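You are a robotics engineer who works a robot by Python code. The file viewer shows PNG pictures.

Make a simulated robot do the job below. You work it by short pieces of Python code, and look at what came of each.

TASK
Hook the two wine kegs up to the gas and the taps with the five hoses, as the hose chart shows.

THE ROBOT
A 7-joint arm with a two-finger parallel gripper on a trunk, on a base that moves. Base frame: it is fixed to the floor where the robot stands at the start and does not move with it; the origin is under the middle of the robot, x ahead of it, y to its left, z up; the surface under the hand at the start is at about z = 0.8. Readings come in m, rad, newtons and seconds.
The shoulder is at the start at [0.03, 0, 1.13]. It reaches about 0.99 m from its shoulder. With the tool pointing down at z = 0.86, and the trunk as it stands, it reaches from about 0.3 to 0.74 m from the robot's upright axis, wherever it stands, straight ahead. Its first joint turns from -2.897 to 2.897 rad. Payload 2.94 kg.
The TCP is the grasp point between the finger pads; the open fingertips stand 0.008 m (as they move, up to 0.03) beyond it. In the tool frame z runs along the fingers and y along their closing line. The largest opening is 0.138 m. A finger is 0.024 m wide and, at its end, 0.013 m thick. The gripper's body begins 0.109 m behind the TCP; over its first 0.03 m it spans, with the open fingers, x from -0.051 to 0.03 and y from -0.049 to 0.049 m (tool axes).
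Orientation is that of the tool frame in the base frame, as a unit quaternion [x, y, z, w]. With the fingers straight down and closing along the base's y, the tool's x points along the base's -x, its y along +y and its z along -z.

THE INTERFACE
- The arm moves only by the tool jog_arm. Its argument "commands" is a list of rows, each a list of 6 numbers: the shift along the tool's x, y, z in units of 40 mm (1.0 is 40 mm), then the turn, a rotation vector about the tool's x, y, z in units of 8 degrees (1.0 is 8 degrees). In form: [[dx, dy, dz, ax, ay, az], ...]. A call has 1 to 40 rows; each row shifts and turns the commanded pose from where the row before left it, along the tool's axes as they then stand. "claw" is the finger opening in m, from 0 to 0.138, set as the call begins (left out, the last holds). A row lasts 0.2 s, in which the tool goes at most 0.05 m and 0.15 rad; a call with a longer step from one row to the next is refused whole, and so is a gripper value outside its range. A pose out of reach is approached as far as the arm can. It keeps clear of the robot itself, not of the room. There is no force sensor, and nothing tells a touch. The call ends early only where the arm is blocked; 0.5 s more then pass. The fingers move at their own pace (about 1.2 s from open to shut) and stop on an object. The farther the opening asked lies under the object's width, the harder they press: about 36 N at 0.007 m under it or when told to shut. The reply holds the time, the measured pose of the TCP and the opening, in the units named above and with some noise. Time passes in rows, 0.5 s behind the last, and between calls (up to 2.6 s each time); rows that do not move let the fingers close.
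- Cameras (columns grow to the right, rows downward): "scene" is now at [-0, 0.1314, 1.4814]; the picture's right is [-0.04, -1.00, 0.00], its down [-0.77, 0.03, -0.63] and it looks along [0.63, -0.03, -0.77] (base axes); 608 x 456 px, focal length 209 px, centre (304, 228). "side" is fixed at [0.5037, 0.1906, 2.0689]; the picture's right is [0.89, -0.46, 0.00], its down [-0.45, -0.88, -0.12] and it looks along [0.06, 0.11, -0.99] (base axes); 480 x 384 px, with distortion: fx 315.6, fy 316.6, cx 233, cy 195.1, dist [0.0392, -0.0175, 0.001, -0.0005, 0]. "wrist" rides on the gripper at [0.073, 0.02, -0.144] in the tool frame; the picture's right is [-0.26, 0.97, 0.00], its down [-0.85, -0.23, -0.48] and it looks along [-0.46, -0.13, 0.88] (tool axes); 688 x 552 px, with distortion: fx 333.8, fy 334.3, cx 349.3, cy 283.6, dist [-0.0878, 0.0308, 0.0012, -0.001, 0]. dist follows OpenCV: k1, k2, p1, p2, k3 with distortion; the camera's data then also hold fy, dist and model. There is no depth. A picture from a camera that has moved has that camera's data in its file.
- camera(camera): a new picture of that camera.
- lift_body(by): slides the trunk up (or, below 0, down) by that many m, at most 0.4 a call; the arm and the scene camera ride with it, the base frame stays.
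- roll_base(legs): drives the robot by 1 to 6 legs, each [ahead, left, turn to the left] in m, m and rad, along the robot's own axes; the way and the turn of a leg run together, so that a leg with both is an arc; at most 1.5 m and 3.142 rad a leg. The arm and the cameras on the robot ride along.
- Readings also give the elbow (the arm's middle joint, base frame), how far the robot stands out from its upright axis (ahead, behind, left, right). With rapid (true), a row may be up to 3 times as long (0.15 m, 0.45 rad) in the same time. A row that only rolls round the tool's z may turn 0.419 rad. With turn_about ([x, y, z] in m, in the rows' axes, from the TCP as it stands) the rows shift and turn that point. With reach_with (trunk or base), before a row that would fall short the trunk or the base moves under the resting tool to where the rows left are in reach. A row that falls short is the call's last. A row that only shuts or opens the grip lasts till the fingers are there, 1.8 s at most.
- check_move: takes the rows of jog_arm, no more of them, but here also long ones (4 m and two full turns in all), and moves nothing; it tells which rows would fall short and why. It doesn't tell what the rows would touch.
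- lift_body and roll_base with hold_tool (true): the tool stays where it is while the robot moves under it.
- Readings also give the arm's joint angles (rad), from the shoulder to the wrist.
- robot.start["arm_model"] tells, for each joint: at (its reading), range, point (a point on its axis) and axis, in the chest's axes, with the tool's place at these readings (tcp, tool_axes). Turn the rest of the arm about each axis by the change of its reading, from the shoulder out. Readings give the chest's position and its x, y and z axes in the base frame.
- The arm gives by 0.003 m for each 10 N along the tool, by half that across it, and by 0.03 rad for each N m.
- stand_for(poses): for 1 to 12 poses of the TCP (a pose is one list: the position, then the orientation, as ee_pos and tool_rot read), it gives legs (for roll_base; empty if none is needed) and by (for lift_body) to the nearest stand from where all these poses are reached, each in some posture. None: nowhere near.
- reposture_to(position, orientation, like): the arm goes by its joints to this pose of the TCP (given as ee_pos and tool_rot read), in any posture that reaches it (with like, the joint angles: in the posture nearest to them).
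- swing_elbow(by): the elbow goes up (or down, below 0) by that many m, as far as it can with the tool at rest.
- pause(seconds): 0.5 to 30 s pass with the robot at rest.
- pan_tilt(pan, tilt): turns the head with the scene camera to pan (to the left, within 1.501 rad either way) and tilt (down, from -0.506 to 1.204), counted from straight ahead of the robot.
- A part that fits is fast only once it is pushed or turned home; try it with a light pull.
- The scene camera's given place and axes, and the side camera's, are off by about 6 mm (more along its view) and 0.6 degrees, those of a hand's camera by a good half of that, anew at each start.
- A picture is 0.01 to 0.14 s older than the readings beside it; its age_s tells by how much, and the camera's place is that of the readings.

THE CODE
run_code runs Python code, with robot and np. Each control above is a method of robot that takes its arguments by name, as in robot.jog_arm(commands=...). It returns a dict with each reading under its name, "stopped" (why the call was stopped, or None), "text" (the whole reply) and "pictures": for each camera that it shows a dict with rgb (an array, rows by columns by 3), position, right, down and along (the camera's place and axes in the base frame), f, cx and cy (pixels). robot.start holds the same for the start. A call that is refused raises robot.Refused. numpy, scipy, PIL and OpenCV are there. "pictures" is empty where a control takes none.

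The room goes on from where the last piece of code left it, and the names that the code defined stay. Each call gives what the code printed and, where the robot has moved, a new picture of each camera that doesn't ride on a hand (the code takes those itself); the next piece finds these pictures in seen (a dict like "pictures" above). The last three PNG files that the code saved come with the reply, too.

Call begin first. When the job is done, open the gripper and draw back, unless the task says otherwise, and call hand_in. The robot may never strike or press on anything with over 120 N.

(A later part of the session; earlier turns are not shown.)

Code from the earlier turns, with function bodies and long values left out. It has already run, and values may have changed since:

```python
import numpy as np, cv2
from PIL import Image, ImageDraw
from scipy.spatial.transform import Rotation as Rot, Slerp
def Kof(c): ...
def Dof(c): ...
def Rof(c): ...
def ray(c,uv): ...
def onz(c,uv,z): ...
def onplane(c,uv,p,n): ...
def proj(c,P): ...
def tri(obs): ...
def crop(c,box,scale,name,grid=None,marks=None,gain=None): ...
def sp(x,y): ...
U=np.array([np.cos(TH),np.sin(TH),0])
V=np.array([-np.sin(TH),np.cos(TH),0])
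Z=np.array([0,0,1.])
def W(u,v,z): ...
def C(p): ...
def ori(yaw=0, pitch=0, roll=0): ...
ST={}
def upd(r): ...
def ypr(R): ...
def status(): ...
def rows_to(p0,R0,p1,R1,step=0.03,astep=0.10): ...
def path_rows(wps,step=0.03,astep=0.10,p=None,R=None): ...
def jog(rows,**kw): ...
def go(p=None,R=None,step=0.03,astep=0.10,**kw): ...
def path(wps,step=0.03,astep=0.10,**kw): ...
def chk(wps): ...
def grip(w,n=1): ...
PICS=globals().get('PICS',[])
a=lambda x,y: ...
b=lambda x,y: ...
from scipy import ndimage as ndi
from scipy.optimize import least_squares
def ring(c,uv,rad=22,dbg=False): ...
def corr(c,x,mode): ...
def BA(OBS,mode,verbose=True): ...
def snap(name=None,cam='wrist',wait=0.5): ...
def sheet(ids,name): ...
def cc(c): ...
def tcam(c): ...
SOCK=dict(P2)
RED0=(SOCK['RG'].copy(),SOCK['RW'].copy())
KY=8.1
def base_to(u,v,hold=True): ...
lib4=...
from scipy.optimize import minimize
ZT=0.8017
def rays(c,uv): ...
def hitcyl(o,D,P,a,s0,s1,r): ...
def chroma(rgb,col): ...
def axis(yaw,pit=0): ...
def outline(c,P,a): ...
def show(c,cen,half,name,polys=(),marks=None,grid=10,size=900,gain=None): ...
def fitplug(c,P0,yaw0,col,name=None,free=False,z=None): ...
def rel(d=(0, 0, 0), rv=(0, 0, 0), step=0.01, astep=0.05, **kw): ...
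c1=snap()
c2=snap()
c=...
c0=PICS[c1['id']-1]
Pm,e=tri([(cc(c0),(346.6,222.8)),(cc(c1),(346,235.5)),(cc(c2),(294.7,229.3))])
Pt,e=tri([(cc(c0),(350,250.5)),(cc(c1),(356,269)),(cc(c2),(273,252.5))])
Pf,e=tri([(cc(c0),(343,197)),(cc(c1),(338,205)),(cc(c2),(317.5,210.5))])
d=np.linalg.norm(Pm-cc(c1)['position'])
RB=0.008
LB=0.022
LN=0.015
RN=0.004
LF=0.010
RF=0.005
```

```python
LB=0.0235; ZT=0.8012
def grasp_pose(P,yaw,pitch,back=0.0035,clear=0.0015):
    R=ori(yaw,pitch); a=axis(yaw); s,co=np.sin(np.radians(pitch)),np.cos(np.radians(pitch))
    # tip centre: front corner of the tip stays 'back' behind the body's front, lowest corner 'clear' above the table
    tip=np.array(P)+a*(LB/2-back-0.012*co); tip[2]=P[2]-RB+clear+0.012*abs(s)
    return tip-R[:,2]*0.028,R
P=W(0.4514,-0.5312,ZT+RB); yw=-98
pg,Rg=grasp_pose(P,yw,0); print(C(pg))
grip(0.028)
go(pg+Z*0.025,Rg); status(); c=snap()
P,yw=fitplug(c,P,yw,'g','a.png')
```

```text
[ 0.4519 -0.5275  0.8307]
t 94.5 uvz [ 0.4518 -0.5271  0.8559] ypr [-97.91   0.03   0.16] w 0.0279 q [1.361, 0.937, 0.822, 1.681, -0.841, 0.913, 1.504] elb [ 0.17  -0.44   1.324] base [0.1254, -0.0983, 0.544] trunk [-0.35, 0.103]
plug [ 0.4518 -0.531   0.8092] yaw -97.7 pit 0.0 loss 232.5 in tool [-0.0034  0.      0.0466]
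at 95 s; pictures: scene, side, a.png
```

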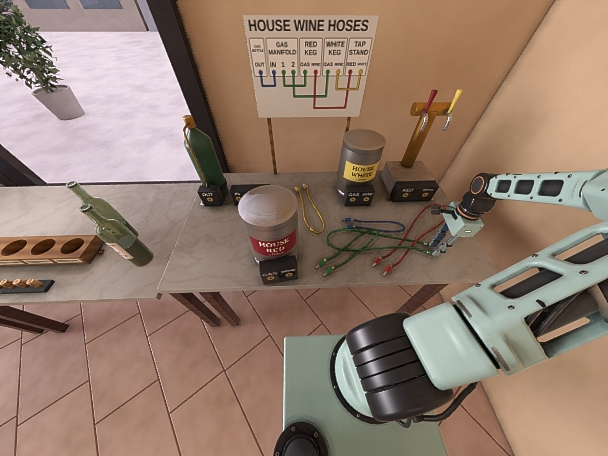

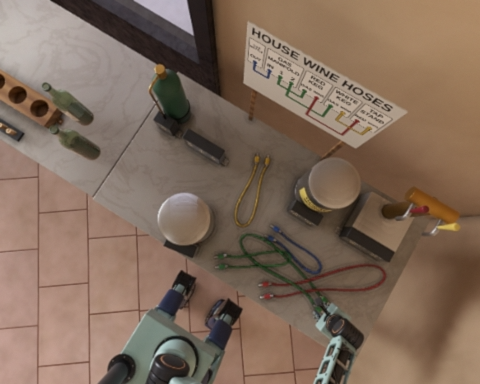

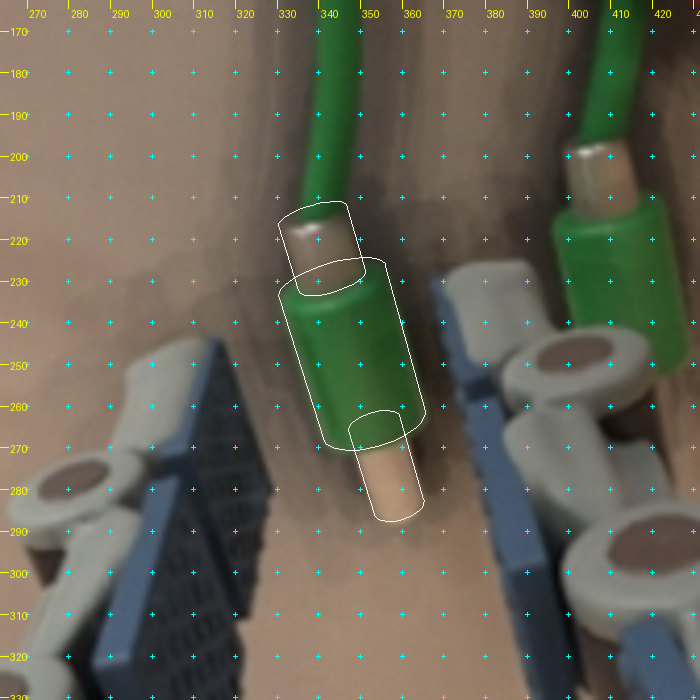

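```python
rel(-Z*0.025,step=0.008); status(); c=snap(); P,yw=fitplug(c,P,yw,'g','a.png')
grip(0.0,2); status(); cg=snap(); show(cg,(345,270),70,'b.png',outline(cc(cg),P,axis(yw)))
rel(Z*0.04,step=0.01); status(); ch=snap(); 
Pt=cg['R'].T@(P-cg['p']); at=cg['R'].T@axis(yw); print(Pt,at)
show(ch,(345,270),70,'c.png',outline(tcam(ch),Pt,at))
```

```text
t 96.2 uvz [ 0.4533 -0.5261  0.8299] ypr [-97.82   0.16   0.38] w 0.0279 q [1.333, 0.974, 0.782, 1.676, -0.866, 0.869, 1.518] elb [ 0.178 -0.449  1.312] base [0.1254, -0.0983, 0.544] trunk [-0.35, 0.103]
plug [ 0.4517 -0.5291  0.8092] yaw -98.0 pit 0.0 loss 335.0 in tool [-0.0031 -0.0011  0.0209]
t 97.6 uvz [ 0.4531 -0.5261  0.8301] ypr [-97.82   0.16   0.38] w 0.0157 q [1.333, 0.974, 0.782, 1.677, -0.866, 0.869, 1.518] elb [ 0.178 -0.449  1.312] base [0.1254, -0.0983, 0.544] trunk [-0.35, 0.103]
t 99.3 uvz [ 0.453 -0.525  0.87 ] ypr [-97.82   0.16   0.38] w 0.0157 q [1.365, 0.911, 0.831, 1.684, -0.819, 0.927, 1.491] elb [ 0.17  -0.436  1.33 ] base [0.1254, -0.0983, 0.544] trunk [-0.35, 0.103]
[-0.0031 -0.0011  0.0209] [-1.     -0.0039  0.0028]
at 100 s; pictures: scene, side, a.png, b.png, c.png
```

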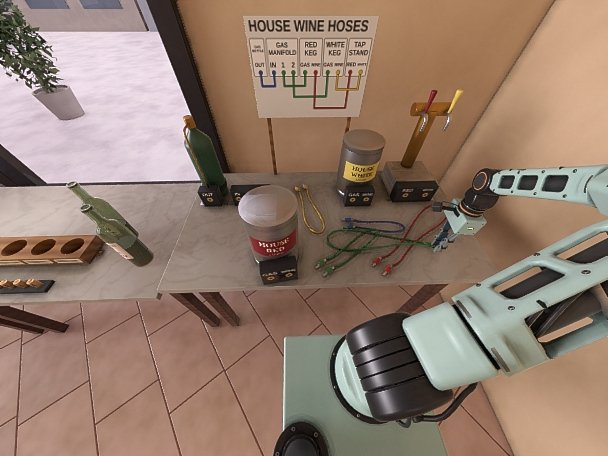

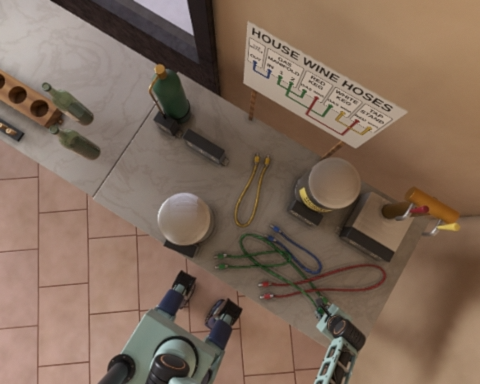

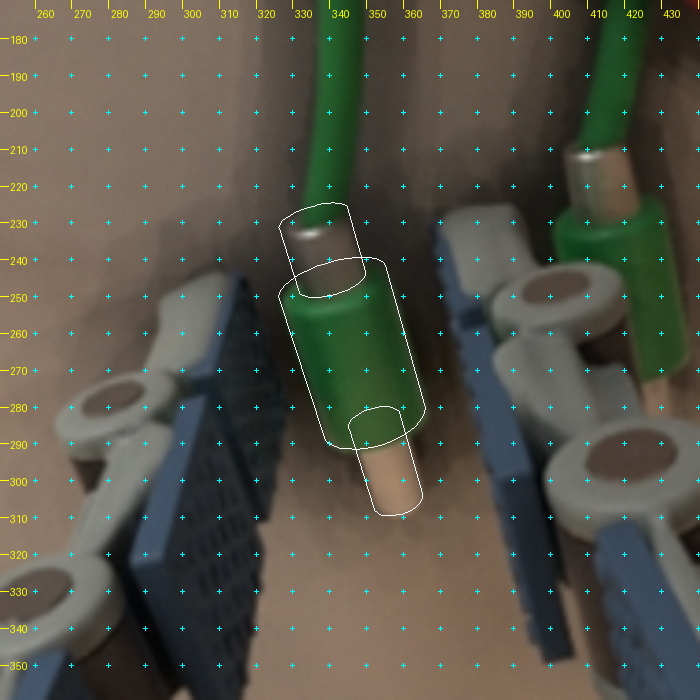

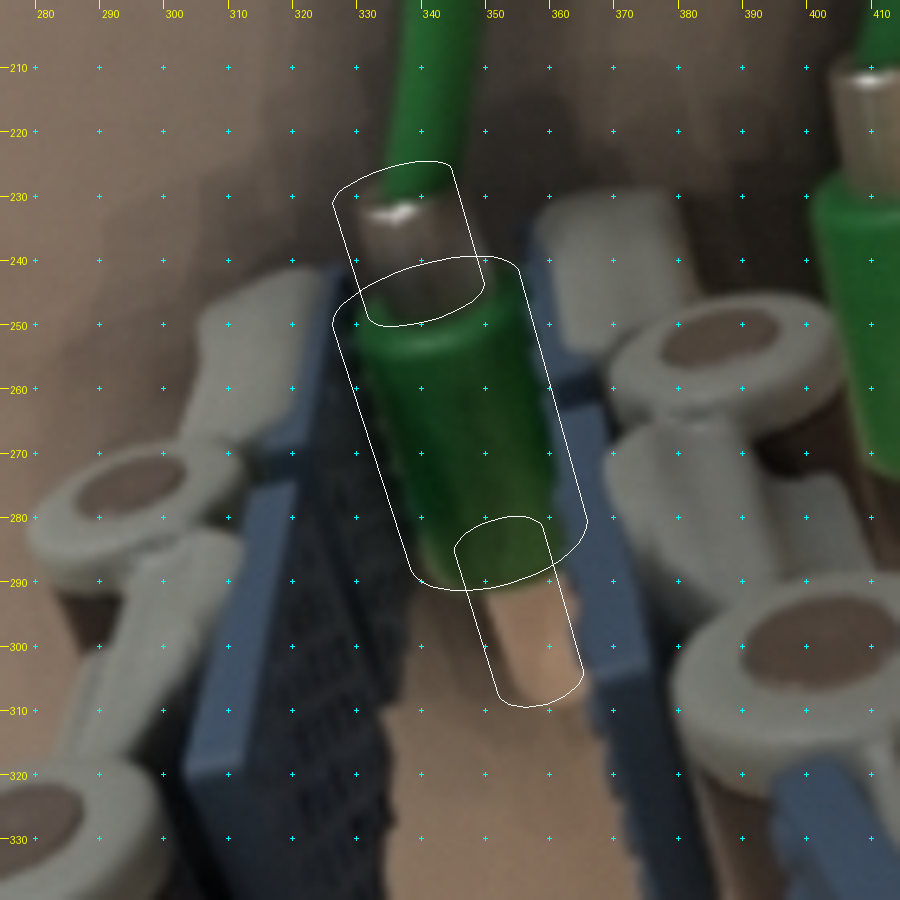

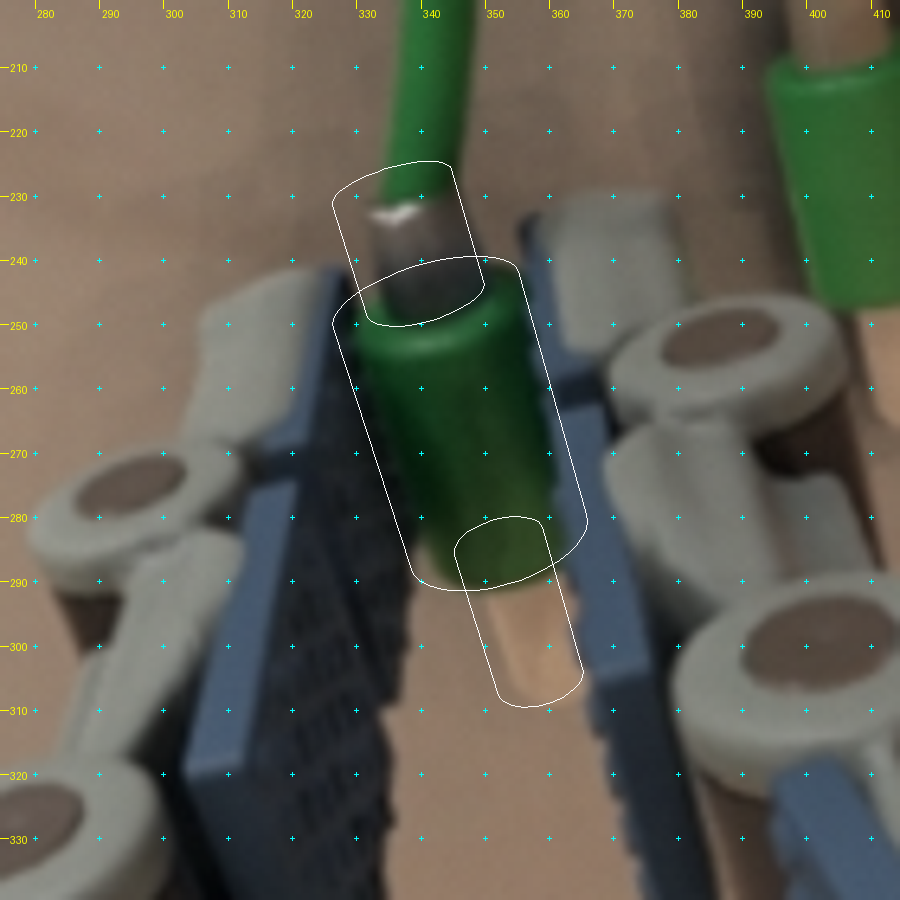

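```python
HP=np.array([-0.0033,0.0003,0.0215]); HA=np.array([-1.,0,0])
wp=[(W(0.47,-0.47,0.98),ori(-80,0)),(W(0.52,-0.33,1.08),ori(-30,0)),(W(0.60,-0.18,1.08),ori(10,0))]
chk(wp); path(wp,step=0.02); status()
c=snap('a.png')
```

```text
every row is in reach
err (array([ 0.0027, -0.0026, -0.0005]), array([-0.0569,  0.4692,  0.1707]))
t 105.3 uvz [ 0.6027 -0.1826  1.0795] ypr [ 9.83 -0.47  0.06] w 0.0157 q [0.857, 0.846, 1.381, 1.506, -0.829, 1.48, 0.358] elb [ 0.287 -0.337  1.364] base [0.1254, -0.0983, 0.544] trunk [-0.35, 0.103]
at 106 s; pictures: scene, side, a.png
```

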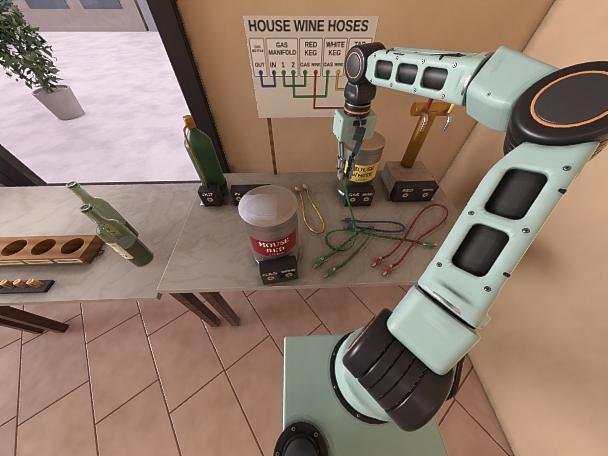

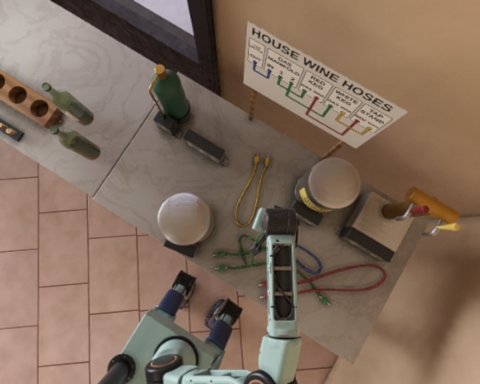

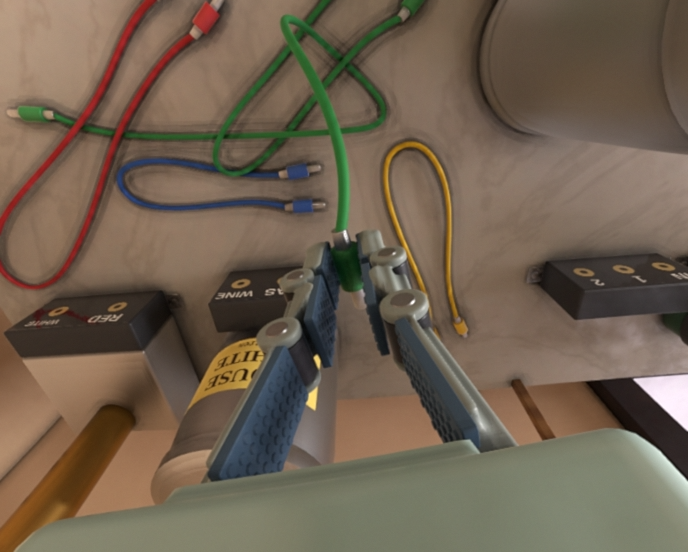

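```python
AM=robot.start['arm_model']
def fk(r=None):
    r=r or ST['r']; q=np.array(r['joint angles']); Rr=np.eye(3); t=np.zeros(3); pts=[]
    for i in range(7):
        p=np.array(AM['point'][i]); ax=np.array(AM['axis'][i]); pts.append(Rr@p+t)
        Ri=Rot.from_rotvec(ax/np.linalg.norm(ax)*(q[i]-AM['at'][i])).as_matrix()
        t=Rr@(p-Ri@p)+t; Rr=Rr@Ri
    pts.append(Rr@np.array(AM['tcp'])+t)
    Mc=np.array(r['chest axes']).T
    return np.array([C(Mc@p+np.array(r['chest position'])) for p in pts])
OBST={'redkeg':[0.490,0.054,0.088,1.07],'whitekeg':[0.84,-0.301,0.088,1.07],'gas':[0.84,0.353,0.056,1.165],'tapR':[0.85,-0.51,0.04,1.23],'tapW':[0.85,-0.60,0.04,1.23],'bottle':[0.53,0.56,0.045,1.12]}
def dcyl(p,o):
    dr=np.maximum(np.hypot(p[:,0]-o[0],p[:,1]-o[1])-o[2],0); dz=np.maximum(p[:,2]-o[3],0); return np.hypot(dr,dz)
def toolpts(p,R):
    pts=[[x,y,z] for x in (-0.051,-0.01,0.03) for y in (-0.05,0,0.05) for z in (-0.109,-0.14,-0.19)]+[[x,y,z] for x in (0.06,0.10) for y in (0,0.045) for z in (-0.13,-0.17)]
    return C(p+np.array(pts)@R.T)
def clear():
    P=fk(); fa=np.linspace(P[3],P[5],20); wr=np.linspace(P[5],P[6],4); tp=toolpts(ST['p'],ST['R'])
    for n,o in OBST.items():
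        d=(dcyl(fa,o).min()-0.055,dcyl(wr,o).min()-0.05,dcyl(tp,o).min())
        if min(d)<0.08: print('  clear',n,'forearm %.3f wrist %.3f hand %.3f'%d)
base_to(0.11,-0.03)
wp=[(W(0.68,-0.08,1.04),ori(20,0)),(W(0.71,0.05,0.99),ori(15,0)),(W(0.70,0.1166,0.96),ori(0,0))]
chk(wp); path(wp,step=0.015); status(); clear()
c=snap('a.png')
```

```text
t 109.4 uvz [ 0.6017 -0.1798  1.0797] ypr [ 9.94 -0.47  0.06] w 0.0157 q [1.213, 0.827, 1.466, 1.635, -0.829, 1.456, 0.155] elb [ 0.264 -0.269  1.373] base [0.108, 0.0342, 0.554] trunk [-0.351, 0.103]
base uv [ 0.1098 -0.028   0.    ] [0.547, 0.283, 0.283, 0.313]
every row is in reach
t 114.8 uvz [0.6997 0.1185 0.9613] ypr [-0.1   0.36  0.02] w 0.0157 q [0.372, 1.033, 1.159, 1.405, -0.956, 1.309, 0.833] elb [ 0.444 -0.118  1.304] base [0.108, 0.0343, 0.554] trunk [-0.351, 0.103]
  clear redkeg forearm 0.134 wrist 0.109 hand 0.044
at 116 s; pictures: scene, side, a.png
```

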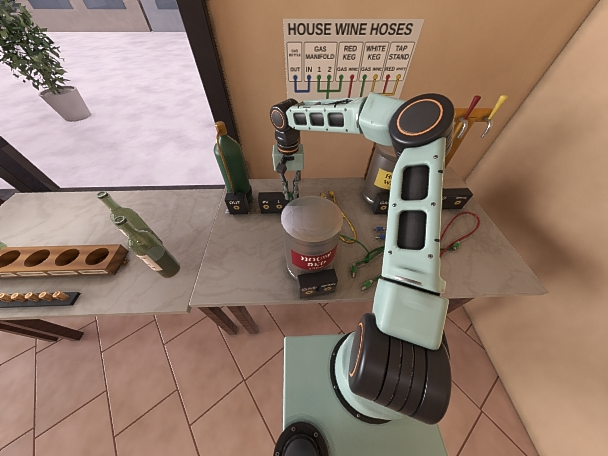

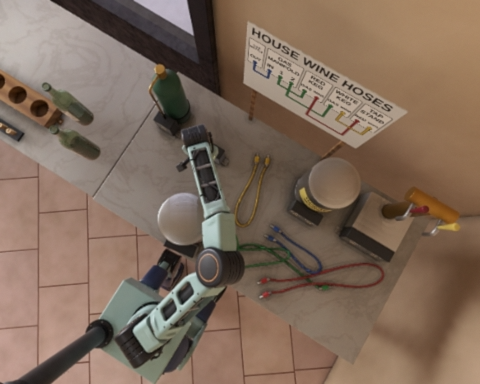

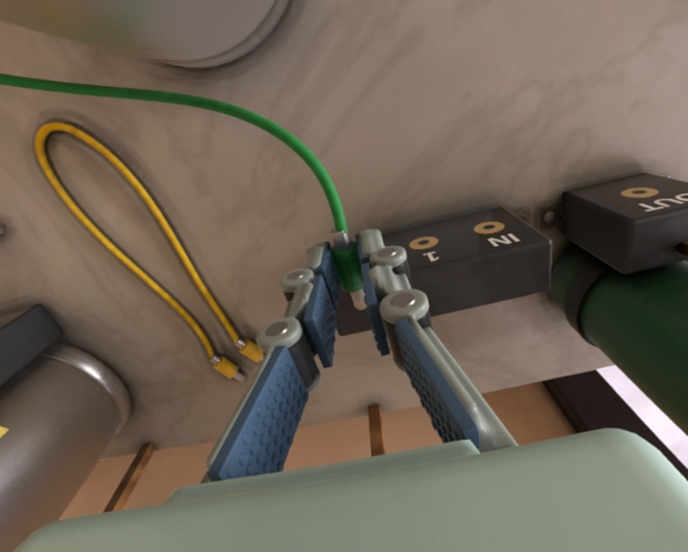

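```python
lib5 = r'''
RR=0.0125
def ringpts(P,yaw,r,t):
    e1=axis(yaw+90); return P+r*(np.outer(np.cos(t),e1)+np.outer(np.sin(t),Z))
def samp(img,uv): return ndi.map_coordinates(img,[uv[...,1],uv[...,0]],order=1,mode='nearest')
def locate(c0,names,yaw,name=None,fitr=False,d0=None,quiet=False,zprior=0.003):
    # shift d of the named sockets (as one body) that fits the ring edges in this picture
    c=cc(c0); x=c['rgb'].astype(float); lum=x[...,0]; ch=(x[...,0]+x[...,1])/2-x[...,2]
    t=np.linspace(0,2*np.pi,72,endpoint=False); d=np.zeros(3) if d0 is None else np.array(d0,float); r=RR; zp=d[2]
    for it,span in enumerate([7,4,2.5,2.5]):
        E=[]
        for n in names:
            P=SOCK[n]+d; q=proj(c,ringpts(P,yaw,r,t)); tg=np.roll(q,-1,0)-np.roll(q,1,0); nr=np.c_[tg[:,1],-tg[:,0]]; nr/=np.linalg.norm(nr,axis=1)[:,None]
            if ((q-q.mean(0))*nr).sum()<0: nr=-nr
            s=np.arange(-span-2,span+2.01,0.25); uv=q[:,None,:]+nr[:,None,:]*s[None,:,None]
            L=samp(lum,uv); Cc=samp(ch,uv); g=-np.gradient(ndi.gaussian_filter1d(L,2,axis=1),axis=1)
            for i in range(len(t)):
                k=8+np.argmax(g[i,8:-8])
                if k in (8,len(s)-9): continue
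                li,lo,ci,co=L[i,k-8],L[i,k+8],Cc[i,k-8],Cc[i,k+8]
                if li<1.45*lo or li-lo<22 or ci/(li+1)<0.28 or ci-co<10: continue
                den=g[i,k-1]-2*g[i,k]+g[i,k+1]; o=0.5*(g[i,k-1]-g[i,k+1])/den if den else 0
                E.append((n,t[i],q[i]+nr[i]*(s[k]+o*0.25),nr[i]))
        if len(E)<8: print('few edges',len(E)); return None
        S=np.array([SOCK[e[0]] for e in E]); tt=np.array([e[1] for e in E]); Q=np.array([e[2] for e in E]); N=np.array([e[3] for e in E])
        def f(v):
            rr=v[3]*1e-3 if fitr else RR
            return np.r_[((proj(c,ringpts(S+v[:3]*1e-3,yaw,rr,tt))-Q)*N).sum(1),(v[2]*1e-3-zp)/zprior*0.6]
        so=least_squares(f,np.r_[d*1e3,[r*1e3] if fitr else []],loss='soft_l1',f_scale=0.3)
        d=so.x[:3]*1e-3
        if fitr: r=so.x[3]*1e-3
    if not quiet: print('locate d(uvz mm)',(C(d)*1e3).round(2),'r %.5f'%r,'n',{n:sum(e[0]==n for e in E) for n in names},'rms %.2f'%so.fun.std())
    return d
def insview(c0,n,yaw,d,name,HPv=None,half=75):
    c=cc(c0); t=np.linspace(0,2*np.pi,50); P=SOCK[n]+d
    Pw=c['p']+c['R']@HP; a=c['R']@HA
    im=show(c,proj(c,Pw+a*0.02),half,name,[proj(c,ringpts(P,yaw,RR,t)),proj(c,ringpts(P,yaw,RN,t))]+outline(c,Pw,a),gain=0.75,size=900)
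    tip=Pw+a*(LB/2+LN); e=P-tip
    out=np.array([e@axis(yaw),e@axis(yaw+90),e[2]])
    print('socket - tip (ahead,left,up) mm',(out*1e3).round(2),'plug yaw %.2f pitch %.2f'%(np.degrees(np.arctan2(a@V,a@U)),np.degrees(np.arcsin(a[2]))))
    return out
def pre_pose(n,yaw,gap):
    pit=np.degrees(np.arctan2(HA[2],-HA[0])); R=ori(yaw,pit)
    return SOCK[n]-axis(yaw)*gap-R@(HP+HA*(LB/2+LN)),R
'''
open('lib5.py','w').write(lib5); exec(lib5)
ZS=0.8465
m=(SOCK['2']+SOCK['1']+SOCK['IN'])/3; m[2]=ZS; MY=-0.5
for n,k in [('2',-1),('1',0),('IN',1)]: SOCK[n]=m+axis(MY+90)*0.055*k
m=(RED0[0]+RED0[1])/2; m[2]=ZS
for n,k in [('RW',-1),('RG',1)]: SOCK[n]=m+axis(KY+90)*0.030*k
for i in (17,19,20,21): locate(PICS[i],['RG','RW'],KY,fitr=True)
for i in (3,6,7): locate(PICS[i],['IN','1'],MY,fitr=True)
p,R=pre_pose('2',MY,0.015); print(C(p))
path([(p+Z*0.04,R),(p,R)],step=0.012); status(); clear()
c=snap('a.png'); d=locate(c,['2','1','IN'],MY); e=insview(c,'2',MY,d,'b.png')
```

```text
locate d(uvz mm) [-0.85 -0.3   0.14] r 0.01212 n {'RG': 72, 'RW': 72} rms 0.16
locate d(uvz mm) [-0.43  0.25  0.01] r 0.01210 n {'RG': 72, 'RW': 72} rms 0.18
locate d(uvz mm) [-0.67 -0.34  0.63] r 0.01208 n {'RG': 72, 'RW': 72} rms 0.15
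locate d(uvz mm) [-1.67 -0.88  0.47] r 0.01208 n {'RG': 72, 'RW': 72} rms 0.28
locate d(uvz mm) [-1.09 -0.14  0.05] r 0.01210 n {'IN': 72, '1': 72} rms 0.11
locate d(uvz mm) [ 0.03 -0.29 -0.01] r 0.01209 n {'IN': 72, '1': 72} rms 0.16
locate d(uvz mm) [-0.83  0.93 -0.1 ] r 0.01213 n {'IN': 72, '1': 72} rms 0.10
[0.6974 0.1171 0.868 ]
t 120.0 uvz [0.6978 0.1154 0.8669] ypr [-0.47 -0.11  0.03] w 0.0157 q [0.349, 1.155, 1.063, 1.449, -1.052, 1.169, 0.883] elb [ 0.463 -0.118  1.261] base [0.108, 0.0343, 0.554] trunk [-0.351, 0.103]
  clear redkeg forearm 0.061 wrist 0.078 hand 0.037
locate d(uvz mm) [ 1.2  -0.17 -1.6 ] r 0.01250 n {'2': 37, '1': 72, 'IN': 72} rms 0.44
socket - tip (ahead,left,up) mm [15.8   1.35 -0.24] plug yaw -0.47 pitch -0.11
at 121 s; pictures: scene, side, a.png, b.png
```

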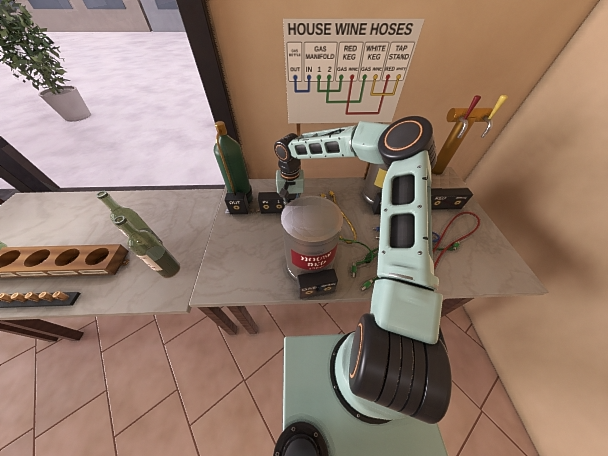

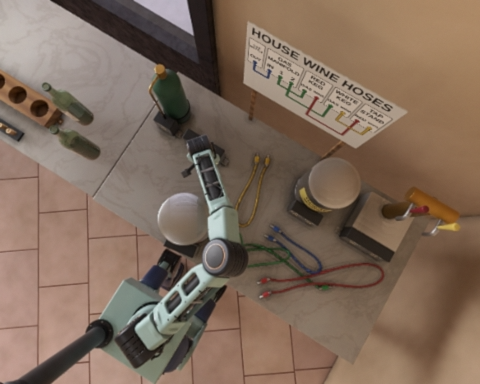

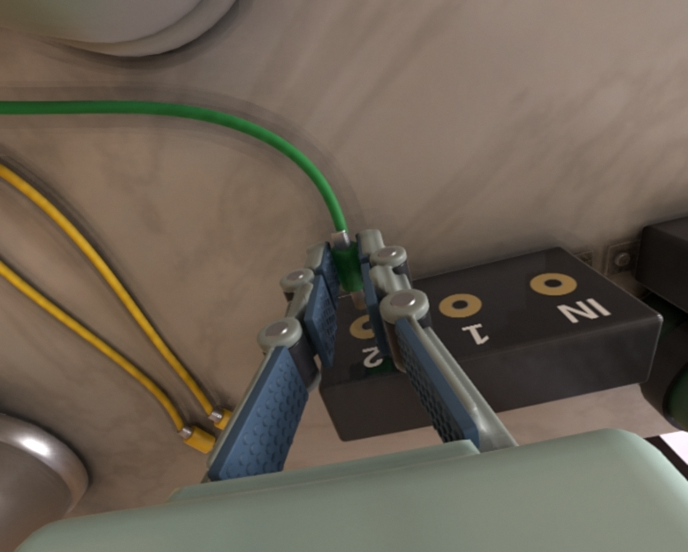

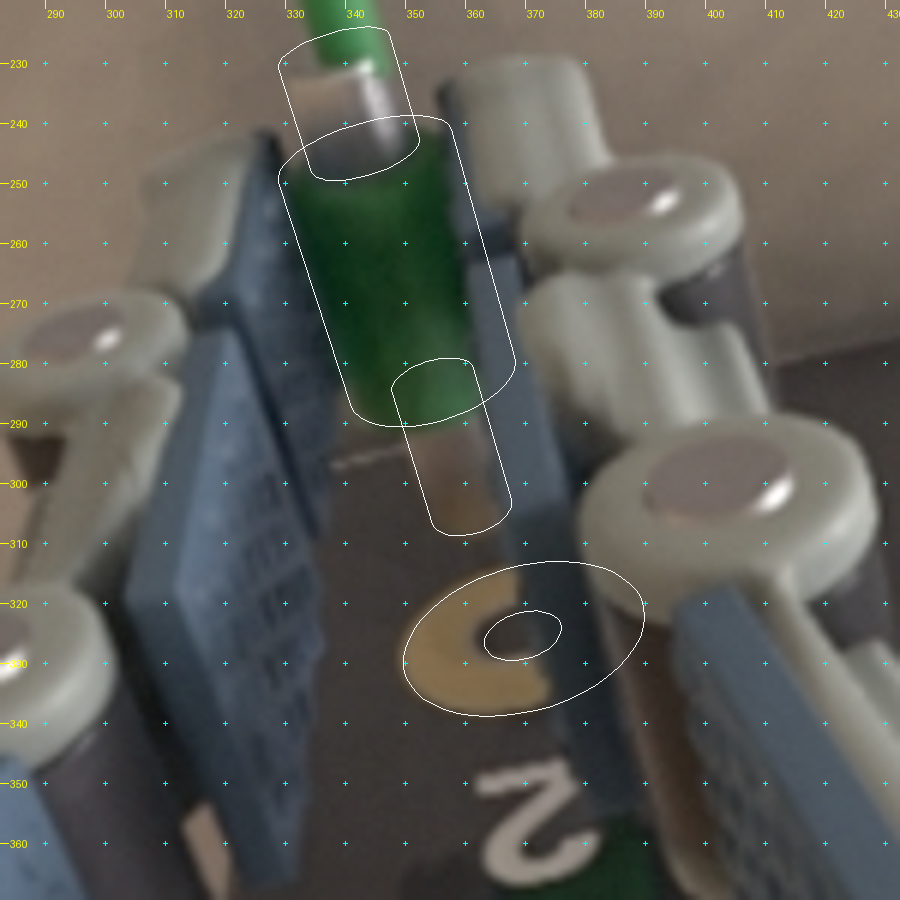

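```python
RR=0.0121; HP=np.array([-0.0035,0.0003,0.0212])
d=locate(c,['2','1','IN'],MY); e=insview(c,'2',MY,d,None)
def fix(e,yaw,gap,kz=1.0): 
    return rel(axis(yaw)*(e[0]-gap)+axis(yaw+90)*e[1]+Z*e[2]*kz,step=0.005)
fix(e,MY,0.004); status()
c=snap(); d=locate(c,['2','1','IN'],MY); e=insview(c,'2',MY,d,'b.png')
```

```text
locate d(uvz mm) [ 0.4  -0.57 -0.39] r 0.01210 n {'2': 38, '1': 72, 'IN': 72} rms 0.33
socket - tip (ahead,left,up) mm [14.8   0.94  0.66] plug yaw -0.47 pitch -0.11
t 123.8 uvz [0.7088 0.1168 0.8676] ypr [-0.47 -0.25 -0.05] w 0.0157 q [0.33, 1.169, 1.058, 1.398, -1.045, 1.185, 0.857] elb [ 0.469 -0.112  1.255] base [0.108, 0.0343, 0.554] trunk [-0.351, 0.103]
locate d(uvz mm) [ 0.74  0.12 -0.08] r 0.01210 n {'2': 32, '1': 72, 'IN': 72} rms 0.35
socket - tip (ahead,left,up) mm [ 4.44  0.43 -0.12] plug yaw -0.47 pitch -0.11
at 125 s; pictures: scene, side, b.png
```

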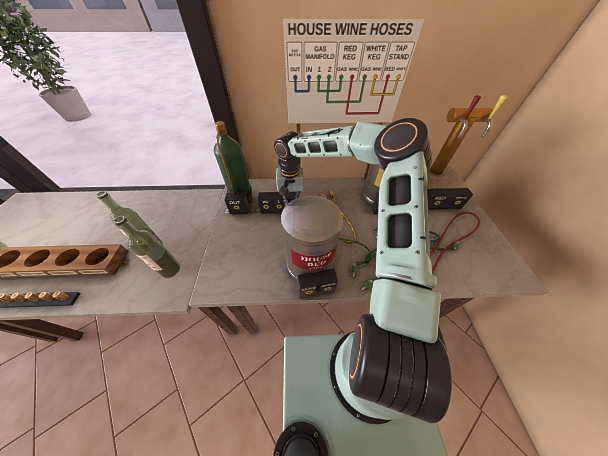

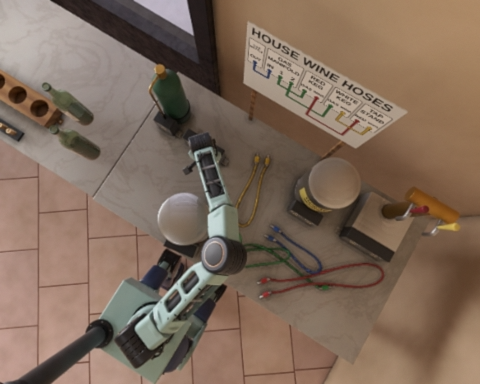

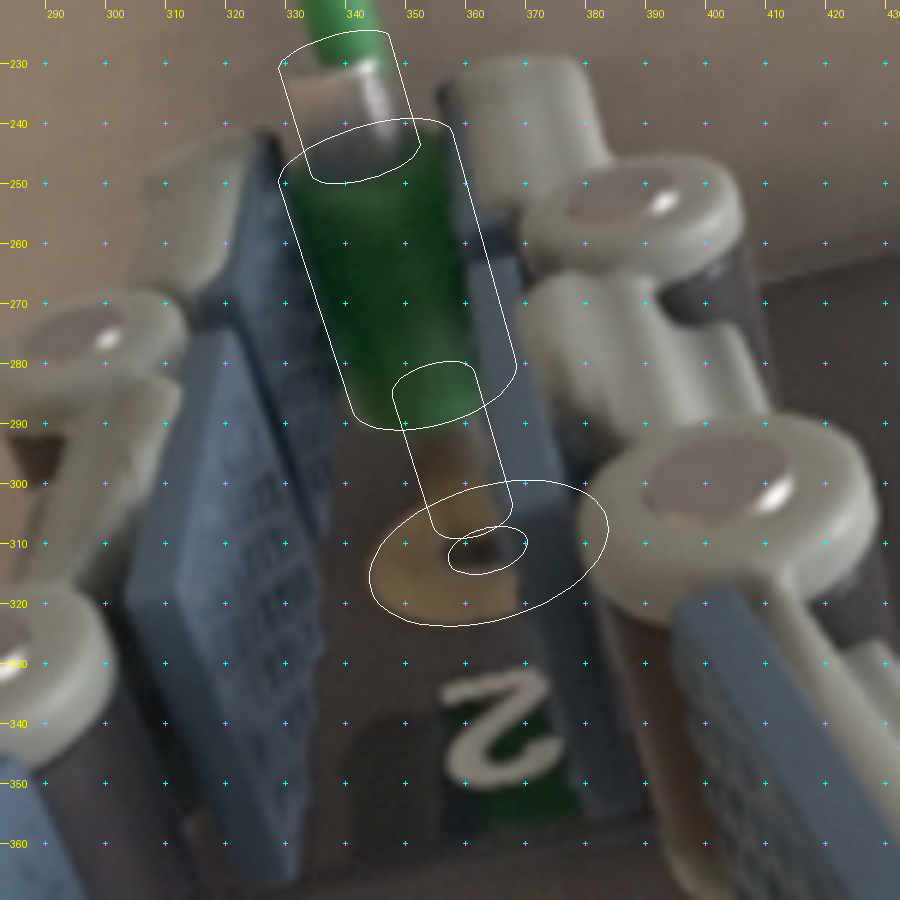

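```python
def push(n,names,yaw,steps,g0,d0=None):
    cmd=g0
    for s in steps:
        rel(axis(yaw)*s*1e-3,step=0.002); cmd-=s
        c=snap(); d=locate(c,names,yaw,quiet=True,d0=d0); print('cmd gap %.1f'%cmd,C(ST['p']),ypr(ST['R']).round(2),end=' '); e=insview(c,n,yaw,d,'b.png')
        if e[0]*1e3-cmd>3.5: break
    return c,e,cmd
rel(axis(MY+90)*0.0003)
c,e,cmd=push('2',['1','IN'],MY,[5,4,4],4.4)
```

```text
cmd gap -0.6 [0.7131 0.1168 0.8697] [-0.47 -0.14 -0.08] socket - tip (ahead,left,up) mm [-0.58 -0.38 -0.93] plug yaw -0.47 pitch -0.14
cmd gap -4.6 [0.7155 0.1168 0.8687] [-0.46 -0.2  -0.3 ] socket - tip (ahead,left,up) mm [-3.24 -0.16 -1.58] plug yaw -0.47 pitch -0.20
cmd gap -8.6 [0.719  0.1158 0.8685] [-0.58 -0.17 -0.19] socket - tip (ahead,left,up) mm [-7.12 -0.14 -1.26] plug yaw -0.58 pitch -0.17
at 132 s; pictures: scene, side, b.png
```

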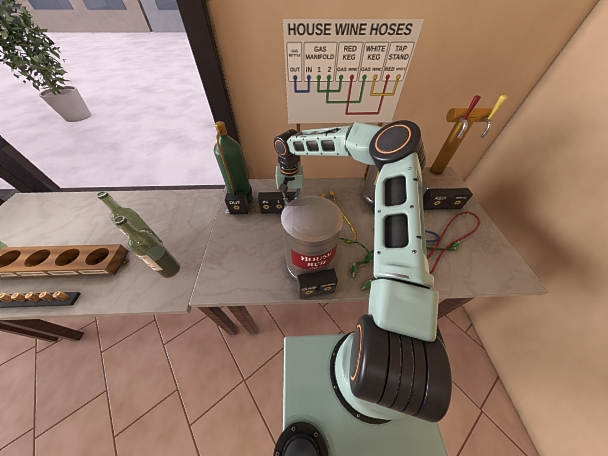

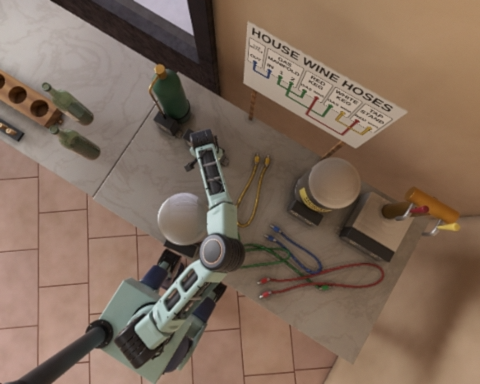

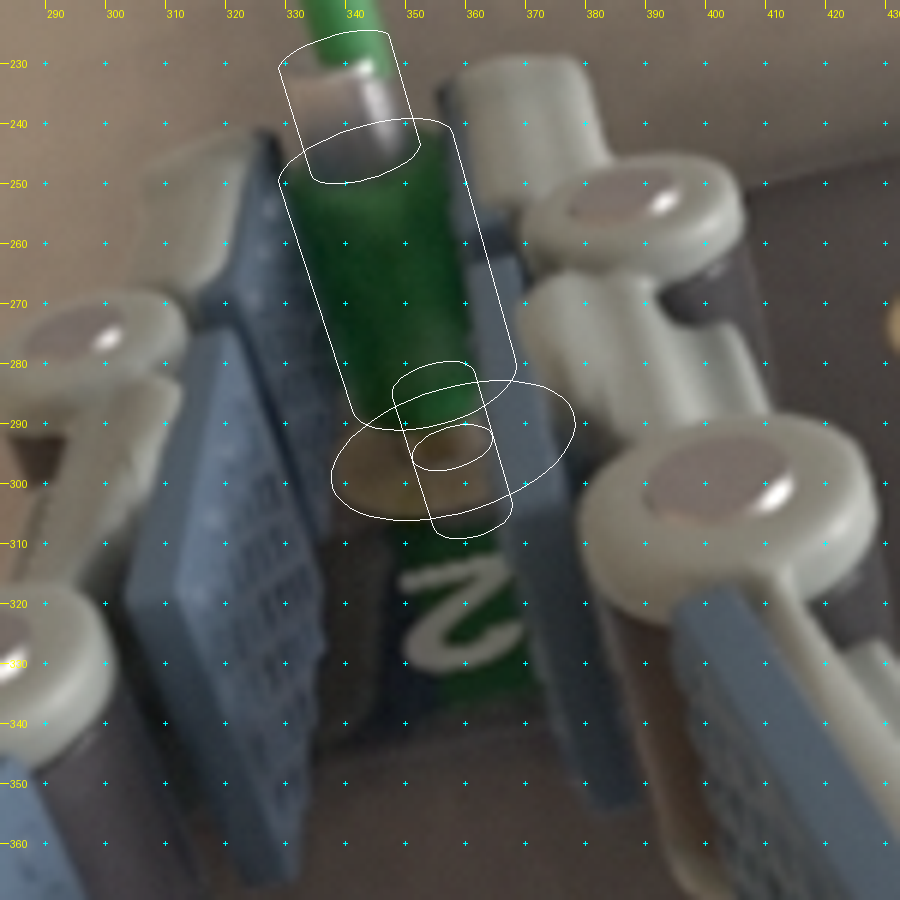

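```python
c,e,cmd=push('2',['1','IN'],MY,[4,3,2,2,1.5],cmd)
```

```text
cmd gap -12.6 [0.7201 0.1168 0.869 ] [-0.57 -0.64 -0.18] socket - tip (ahead,left,up) mm [-8.05 -0.02 -1.51] plug yaw -0.58 pitch -0.64
at 133 s; pictures: scene, side, b.png
```

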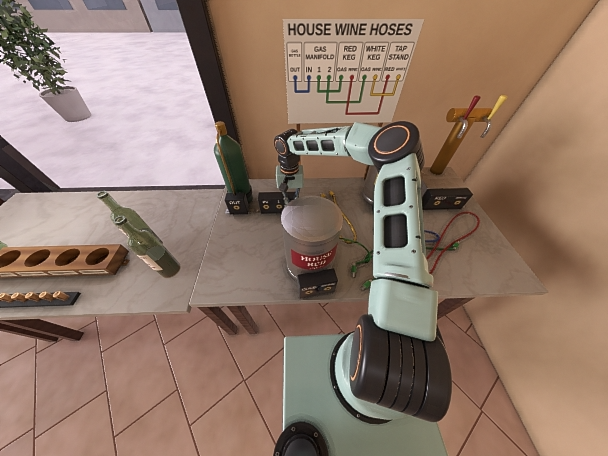

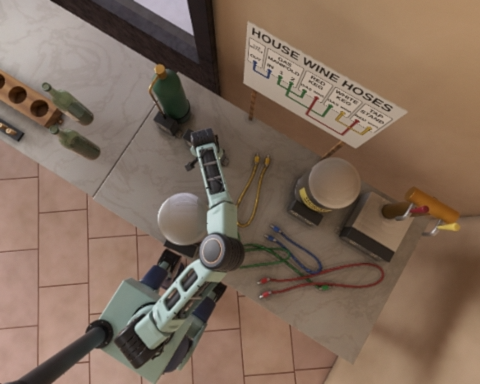

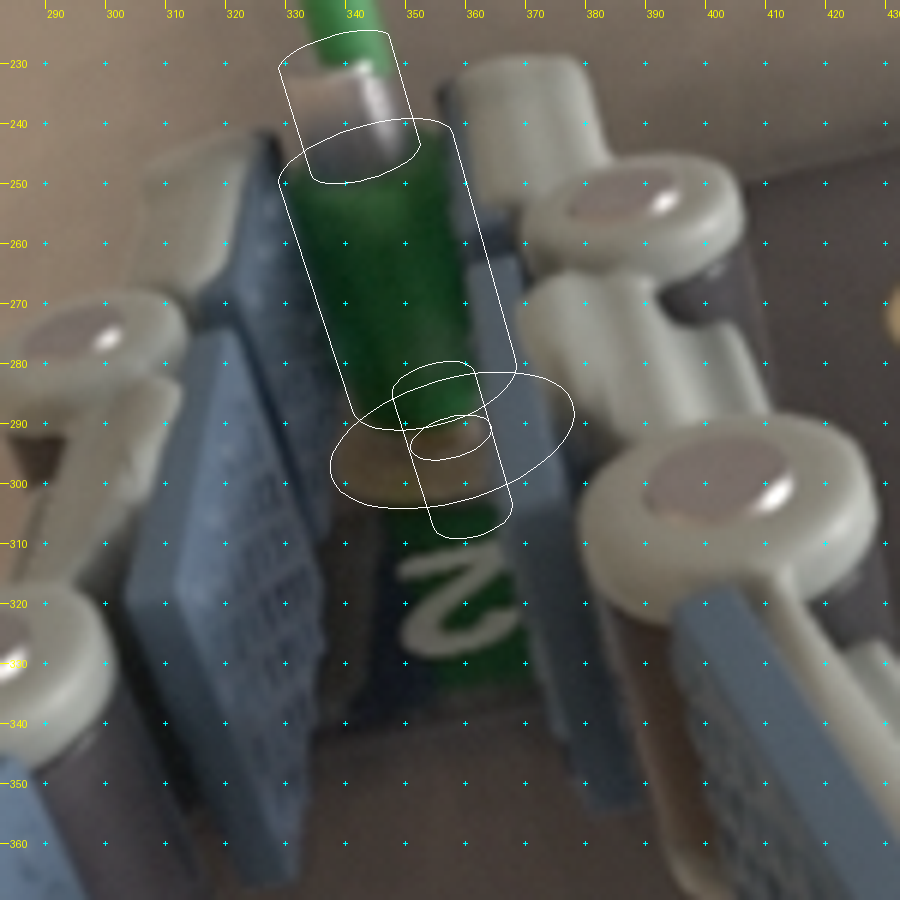

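```python
def push(n,names,yaw,steps,g0,d0=None,lim=3.5):
    cmd=g0
    for s in steps:
        rel(axis(yaw)*s*1e-3,step=0.002); cmd-=s
        c=snap(); d=locate(c,names,yaw,quiet=True,d0=d0); print('cmd gap %.1f'%cmd,C(ST['p']),ypr(ST['R']).round(2),end=' '); e=insview(c,n,yaw,d,'b.png')
        if e[0]*1e3-cmd>lim: break
    return c,e,cmd
rel(-Z*0.0009)
c,e,cmd=push('2',['1','IN'],MY,[0.01,1.5,1.5],cmd,lim=7)
```

```text
cmd gap -12.6 [0.7203 0.1168 0.869 ] [-0.58 -0.5  -0.1 ] socket - tip (ahead,left,up) mm [-8.43 -0.04 -1.35] plug yaw -0.58 pitch -0.50
cmd gap -14.1 [0.7214 0.1173 0.8695] [-0.58 -0.5  -0.1 ] socket - tip (ahead,left,up) mm [-8.89 -0.02 -1.32] plug yaw -0.58 pitch -0.50
cmd gap -15.6 [0.7231 0.1161 0.8689] [-0.57 -0.64 -0.18] socket - tip (ahead,left,up) mm [-9.38 -0.01 -1.46] plug yaw -0.58 pitch -0.64
at 136 s; pictures: scene, side, b.png
```

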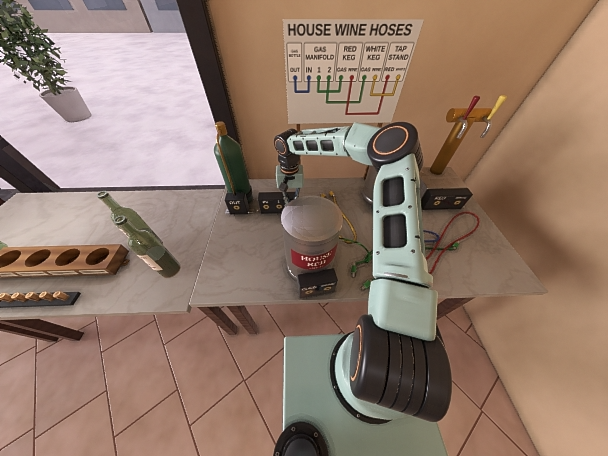

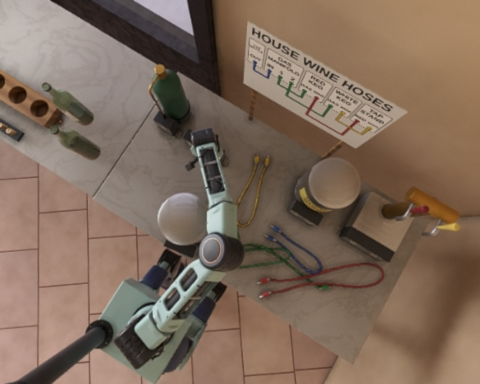

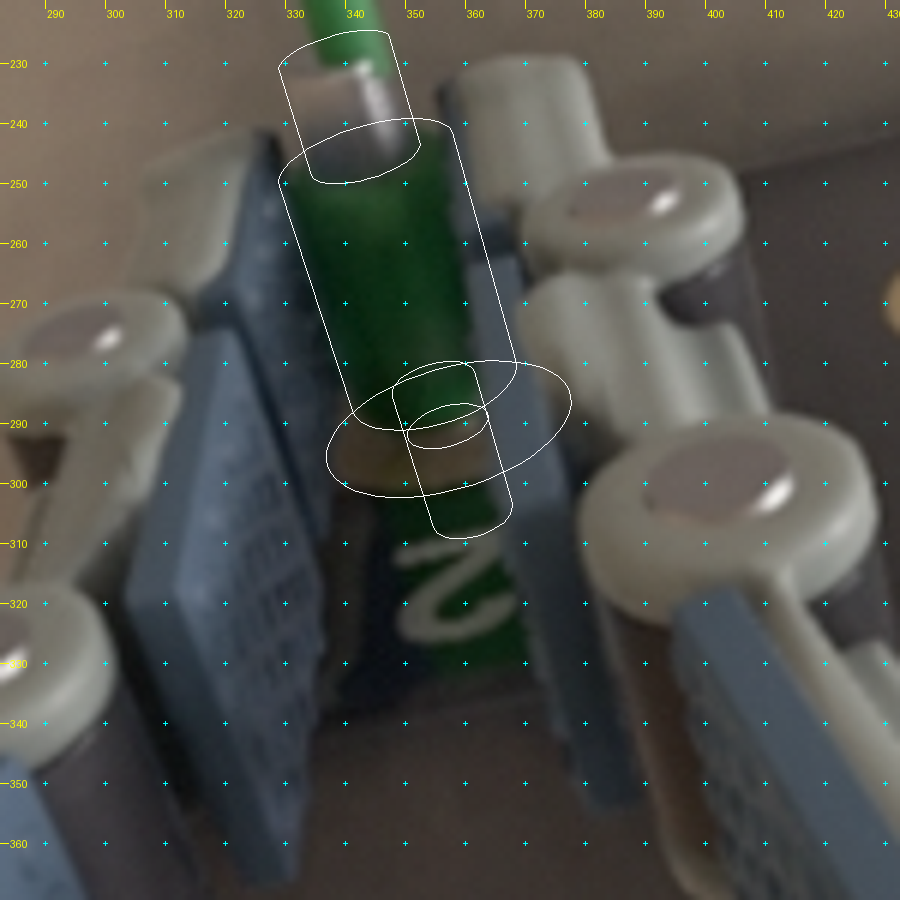

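```python
c,e,cmd=push('2',['1','IN'],MY,[1.5,1.5,1.5],cmd,lim=8.5)
```

```text
cmd gap -17.1 [0.7233 0.1161 0.8689] [-0.58 -0.72 -0.04] socket - tip (ahead,left,up) mm [-9.55 -0.03 -1.19] plug yaw -0.58 pitch -0.72
cmd gap -18.6 [0.7251 0.1157 0.8695] [-0.46 -0.75 -0.14] socket - tip (ahead,left,up) mm [-12.01  -0.12  -1.06] plug yaw -0.47 pitch -0.75
cmd gap -20.1 [0.7272 0.1164 0.87  ] [-0.57 -0.64 -0.18] socket - tip (ahead,left,up) mm [-13.58  -0.09  -0.98] plug yaw -0.58 pitch -0.64
at 139 s; pictures: scene, side, b.png
```

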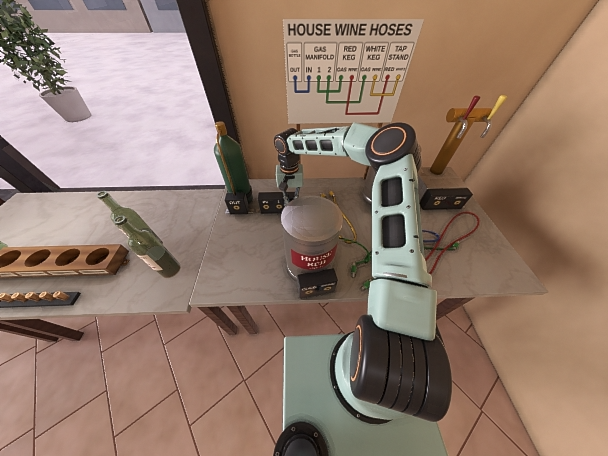

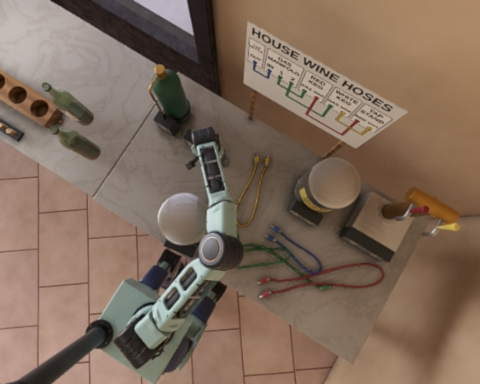

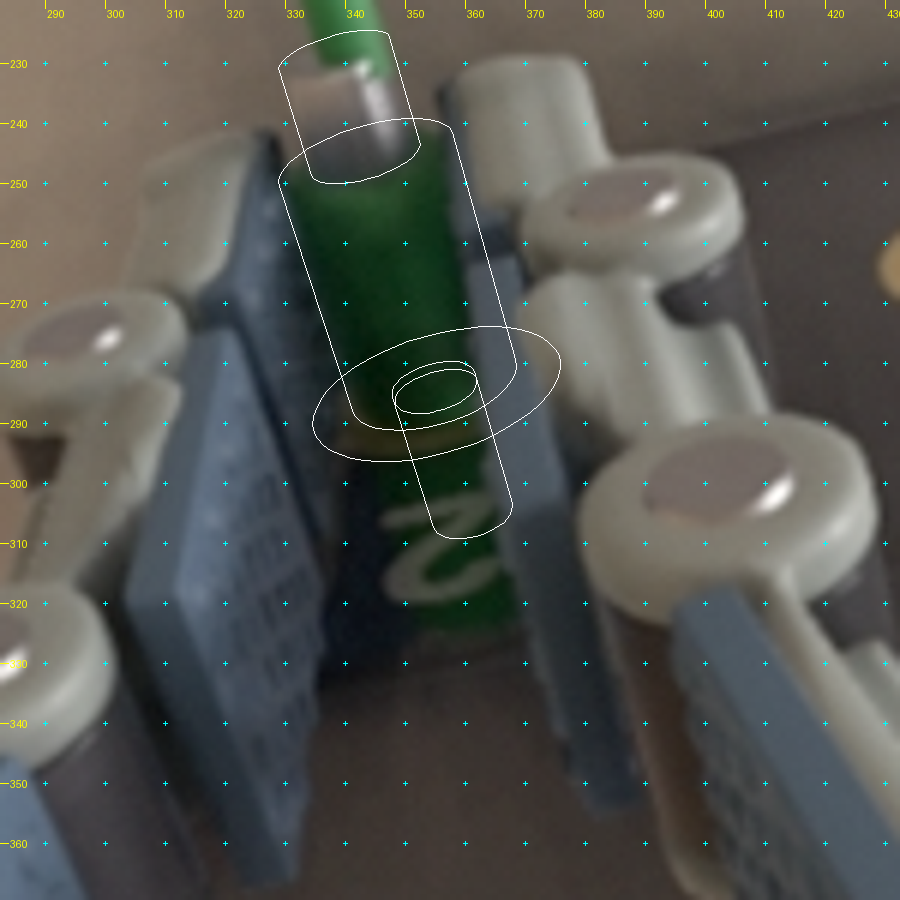

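```python
c,e,cmd=push('2',['1','IN'],MY,[1.5,1.5,1.5],cmd,lim=8.8)
```

```text
cmd gap -21.6 [0.7274 0.1164 0.8701] [-0.57 -0.87 -0.11] socket - tip (ahead,left,up) mm [-13.48  -0.04  -1.  ] plug yaw -0.58 pitch -0.87
cmd gap -23.1 [0.7275 0.1164 0.87  ] [-0.46 -1.01 -0.19] socket - tip (ahead,left,up) mm [-13.72  -0.1   -0.92] plug yaw -0.47 pitch -1.01
at 140 s; pictures: scene, side, b.png
```

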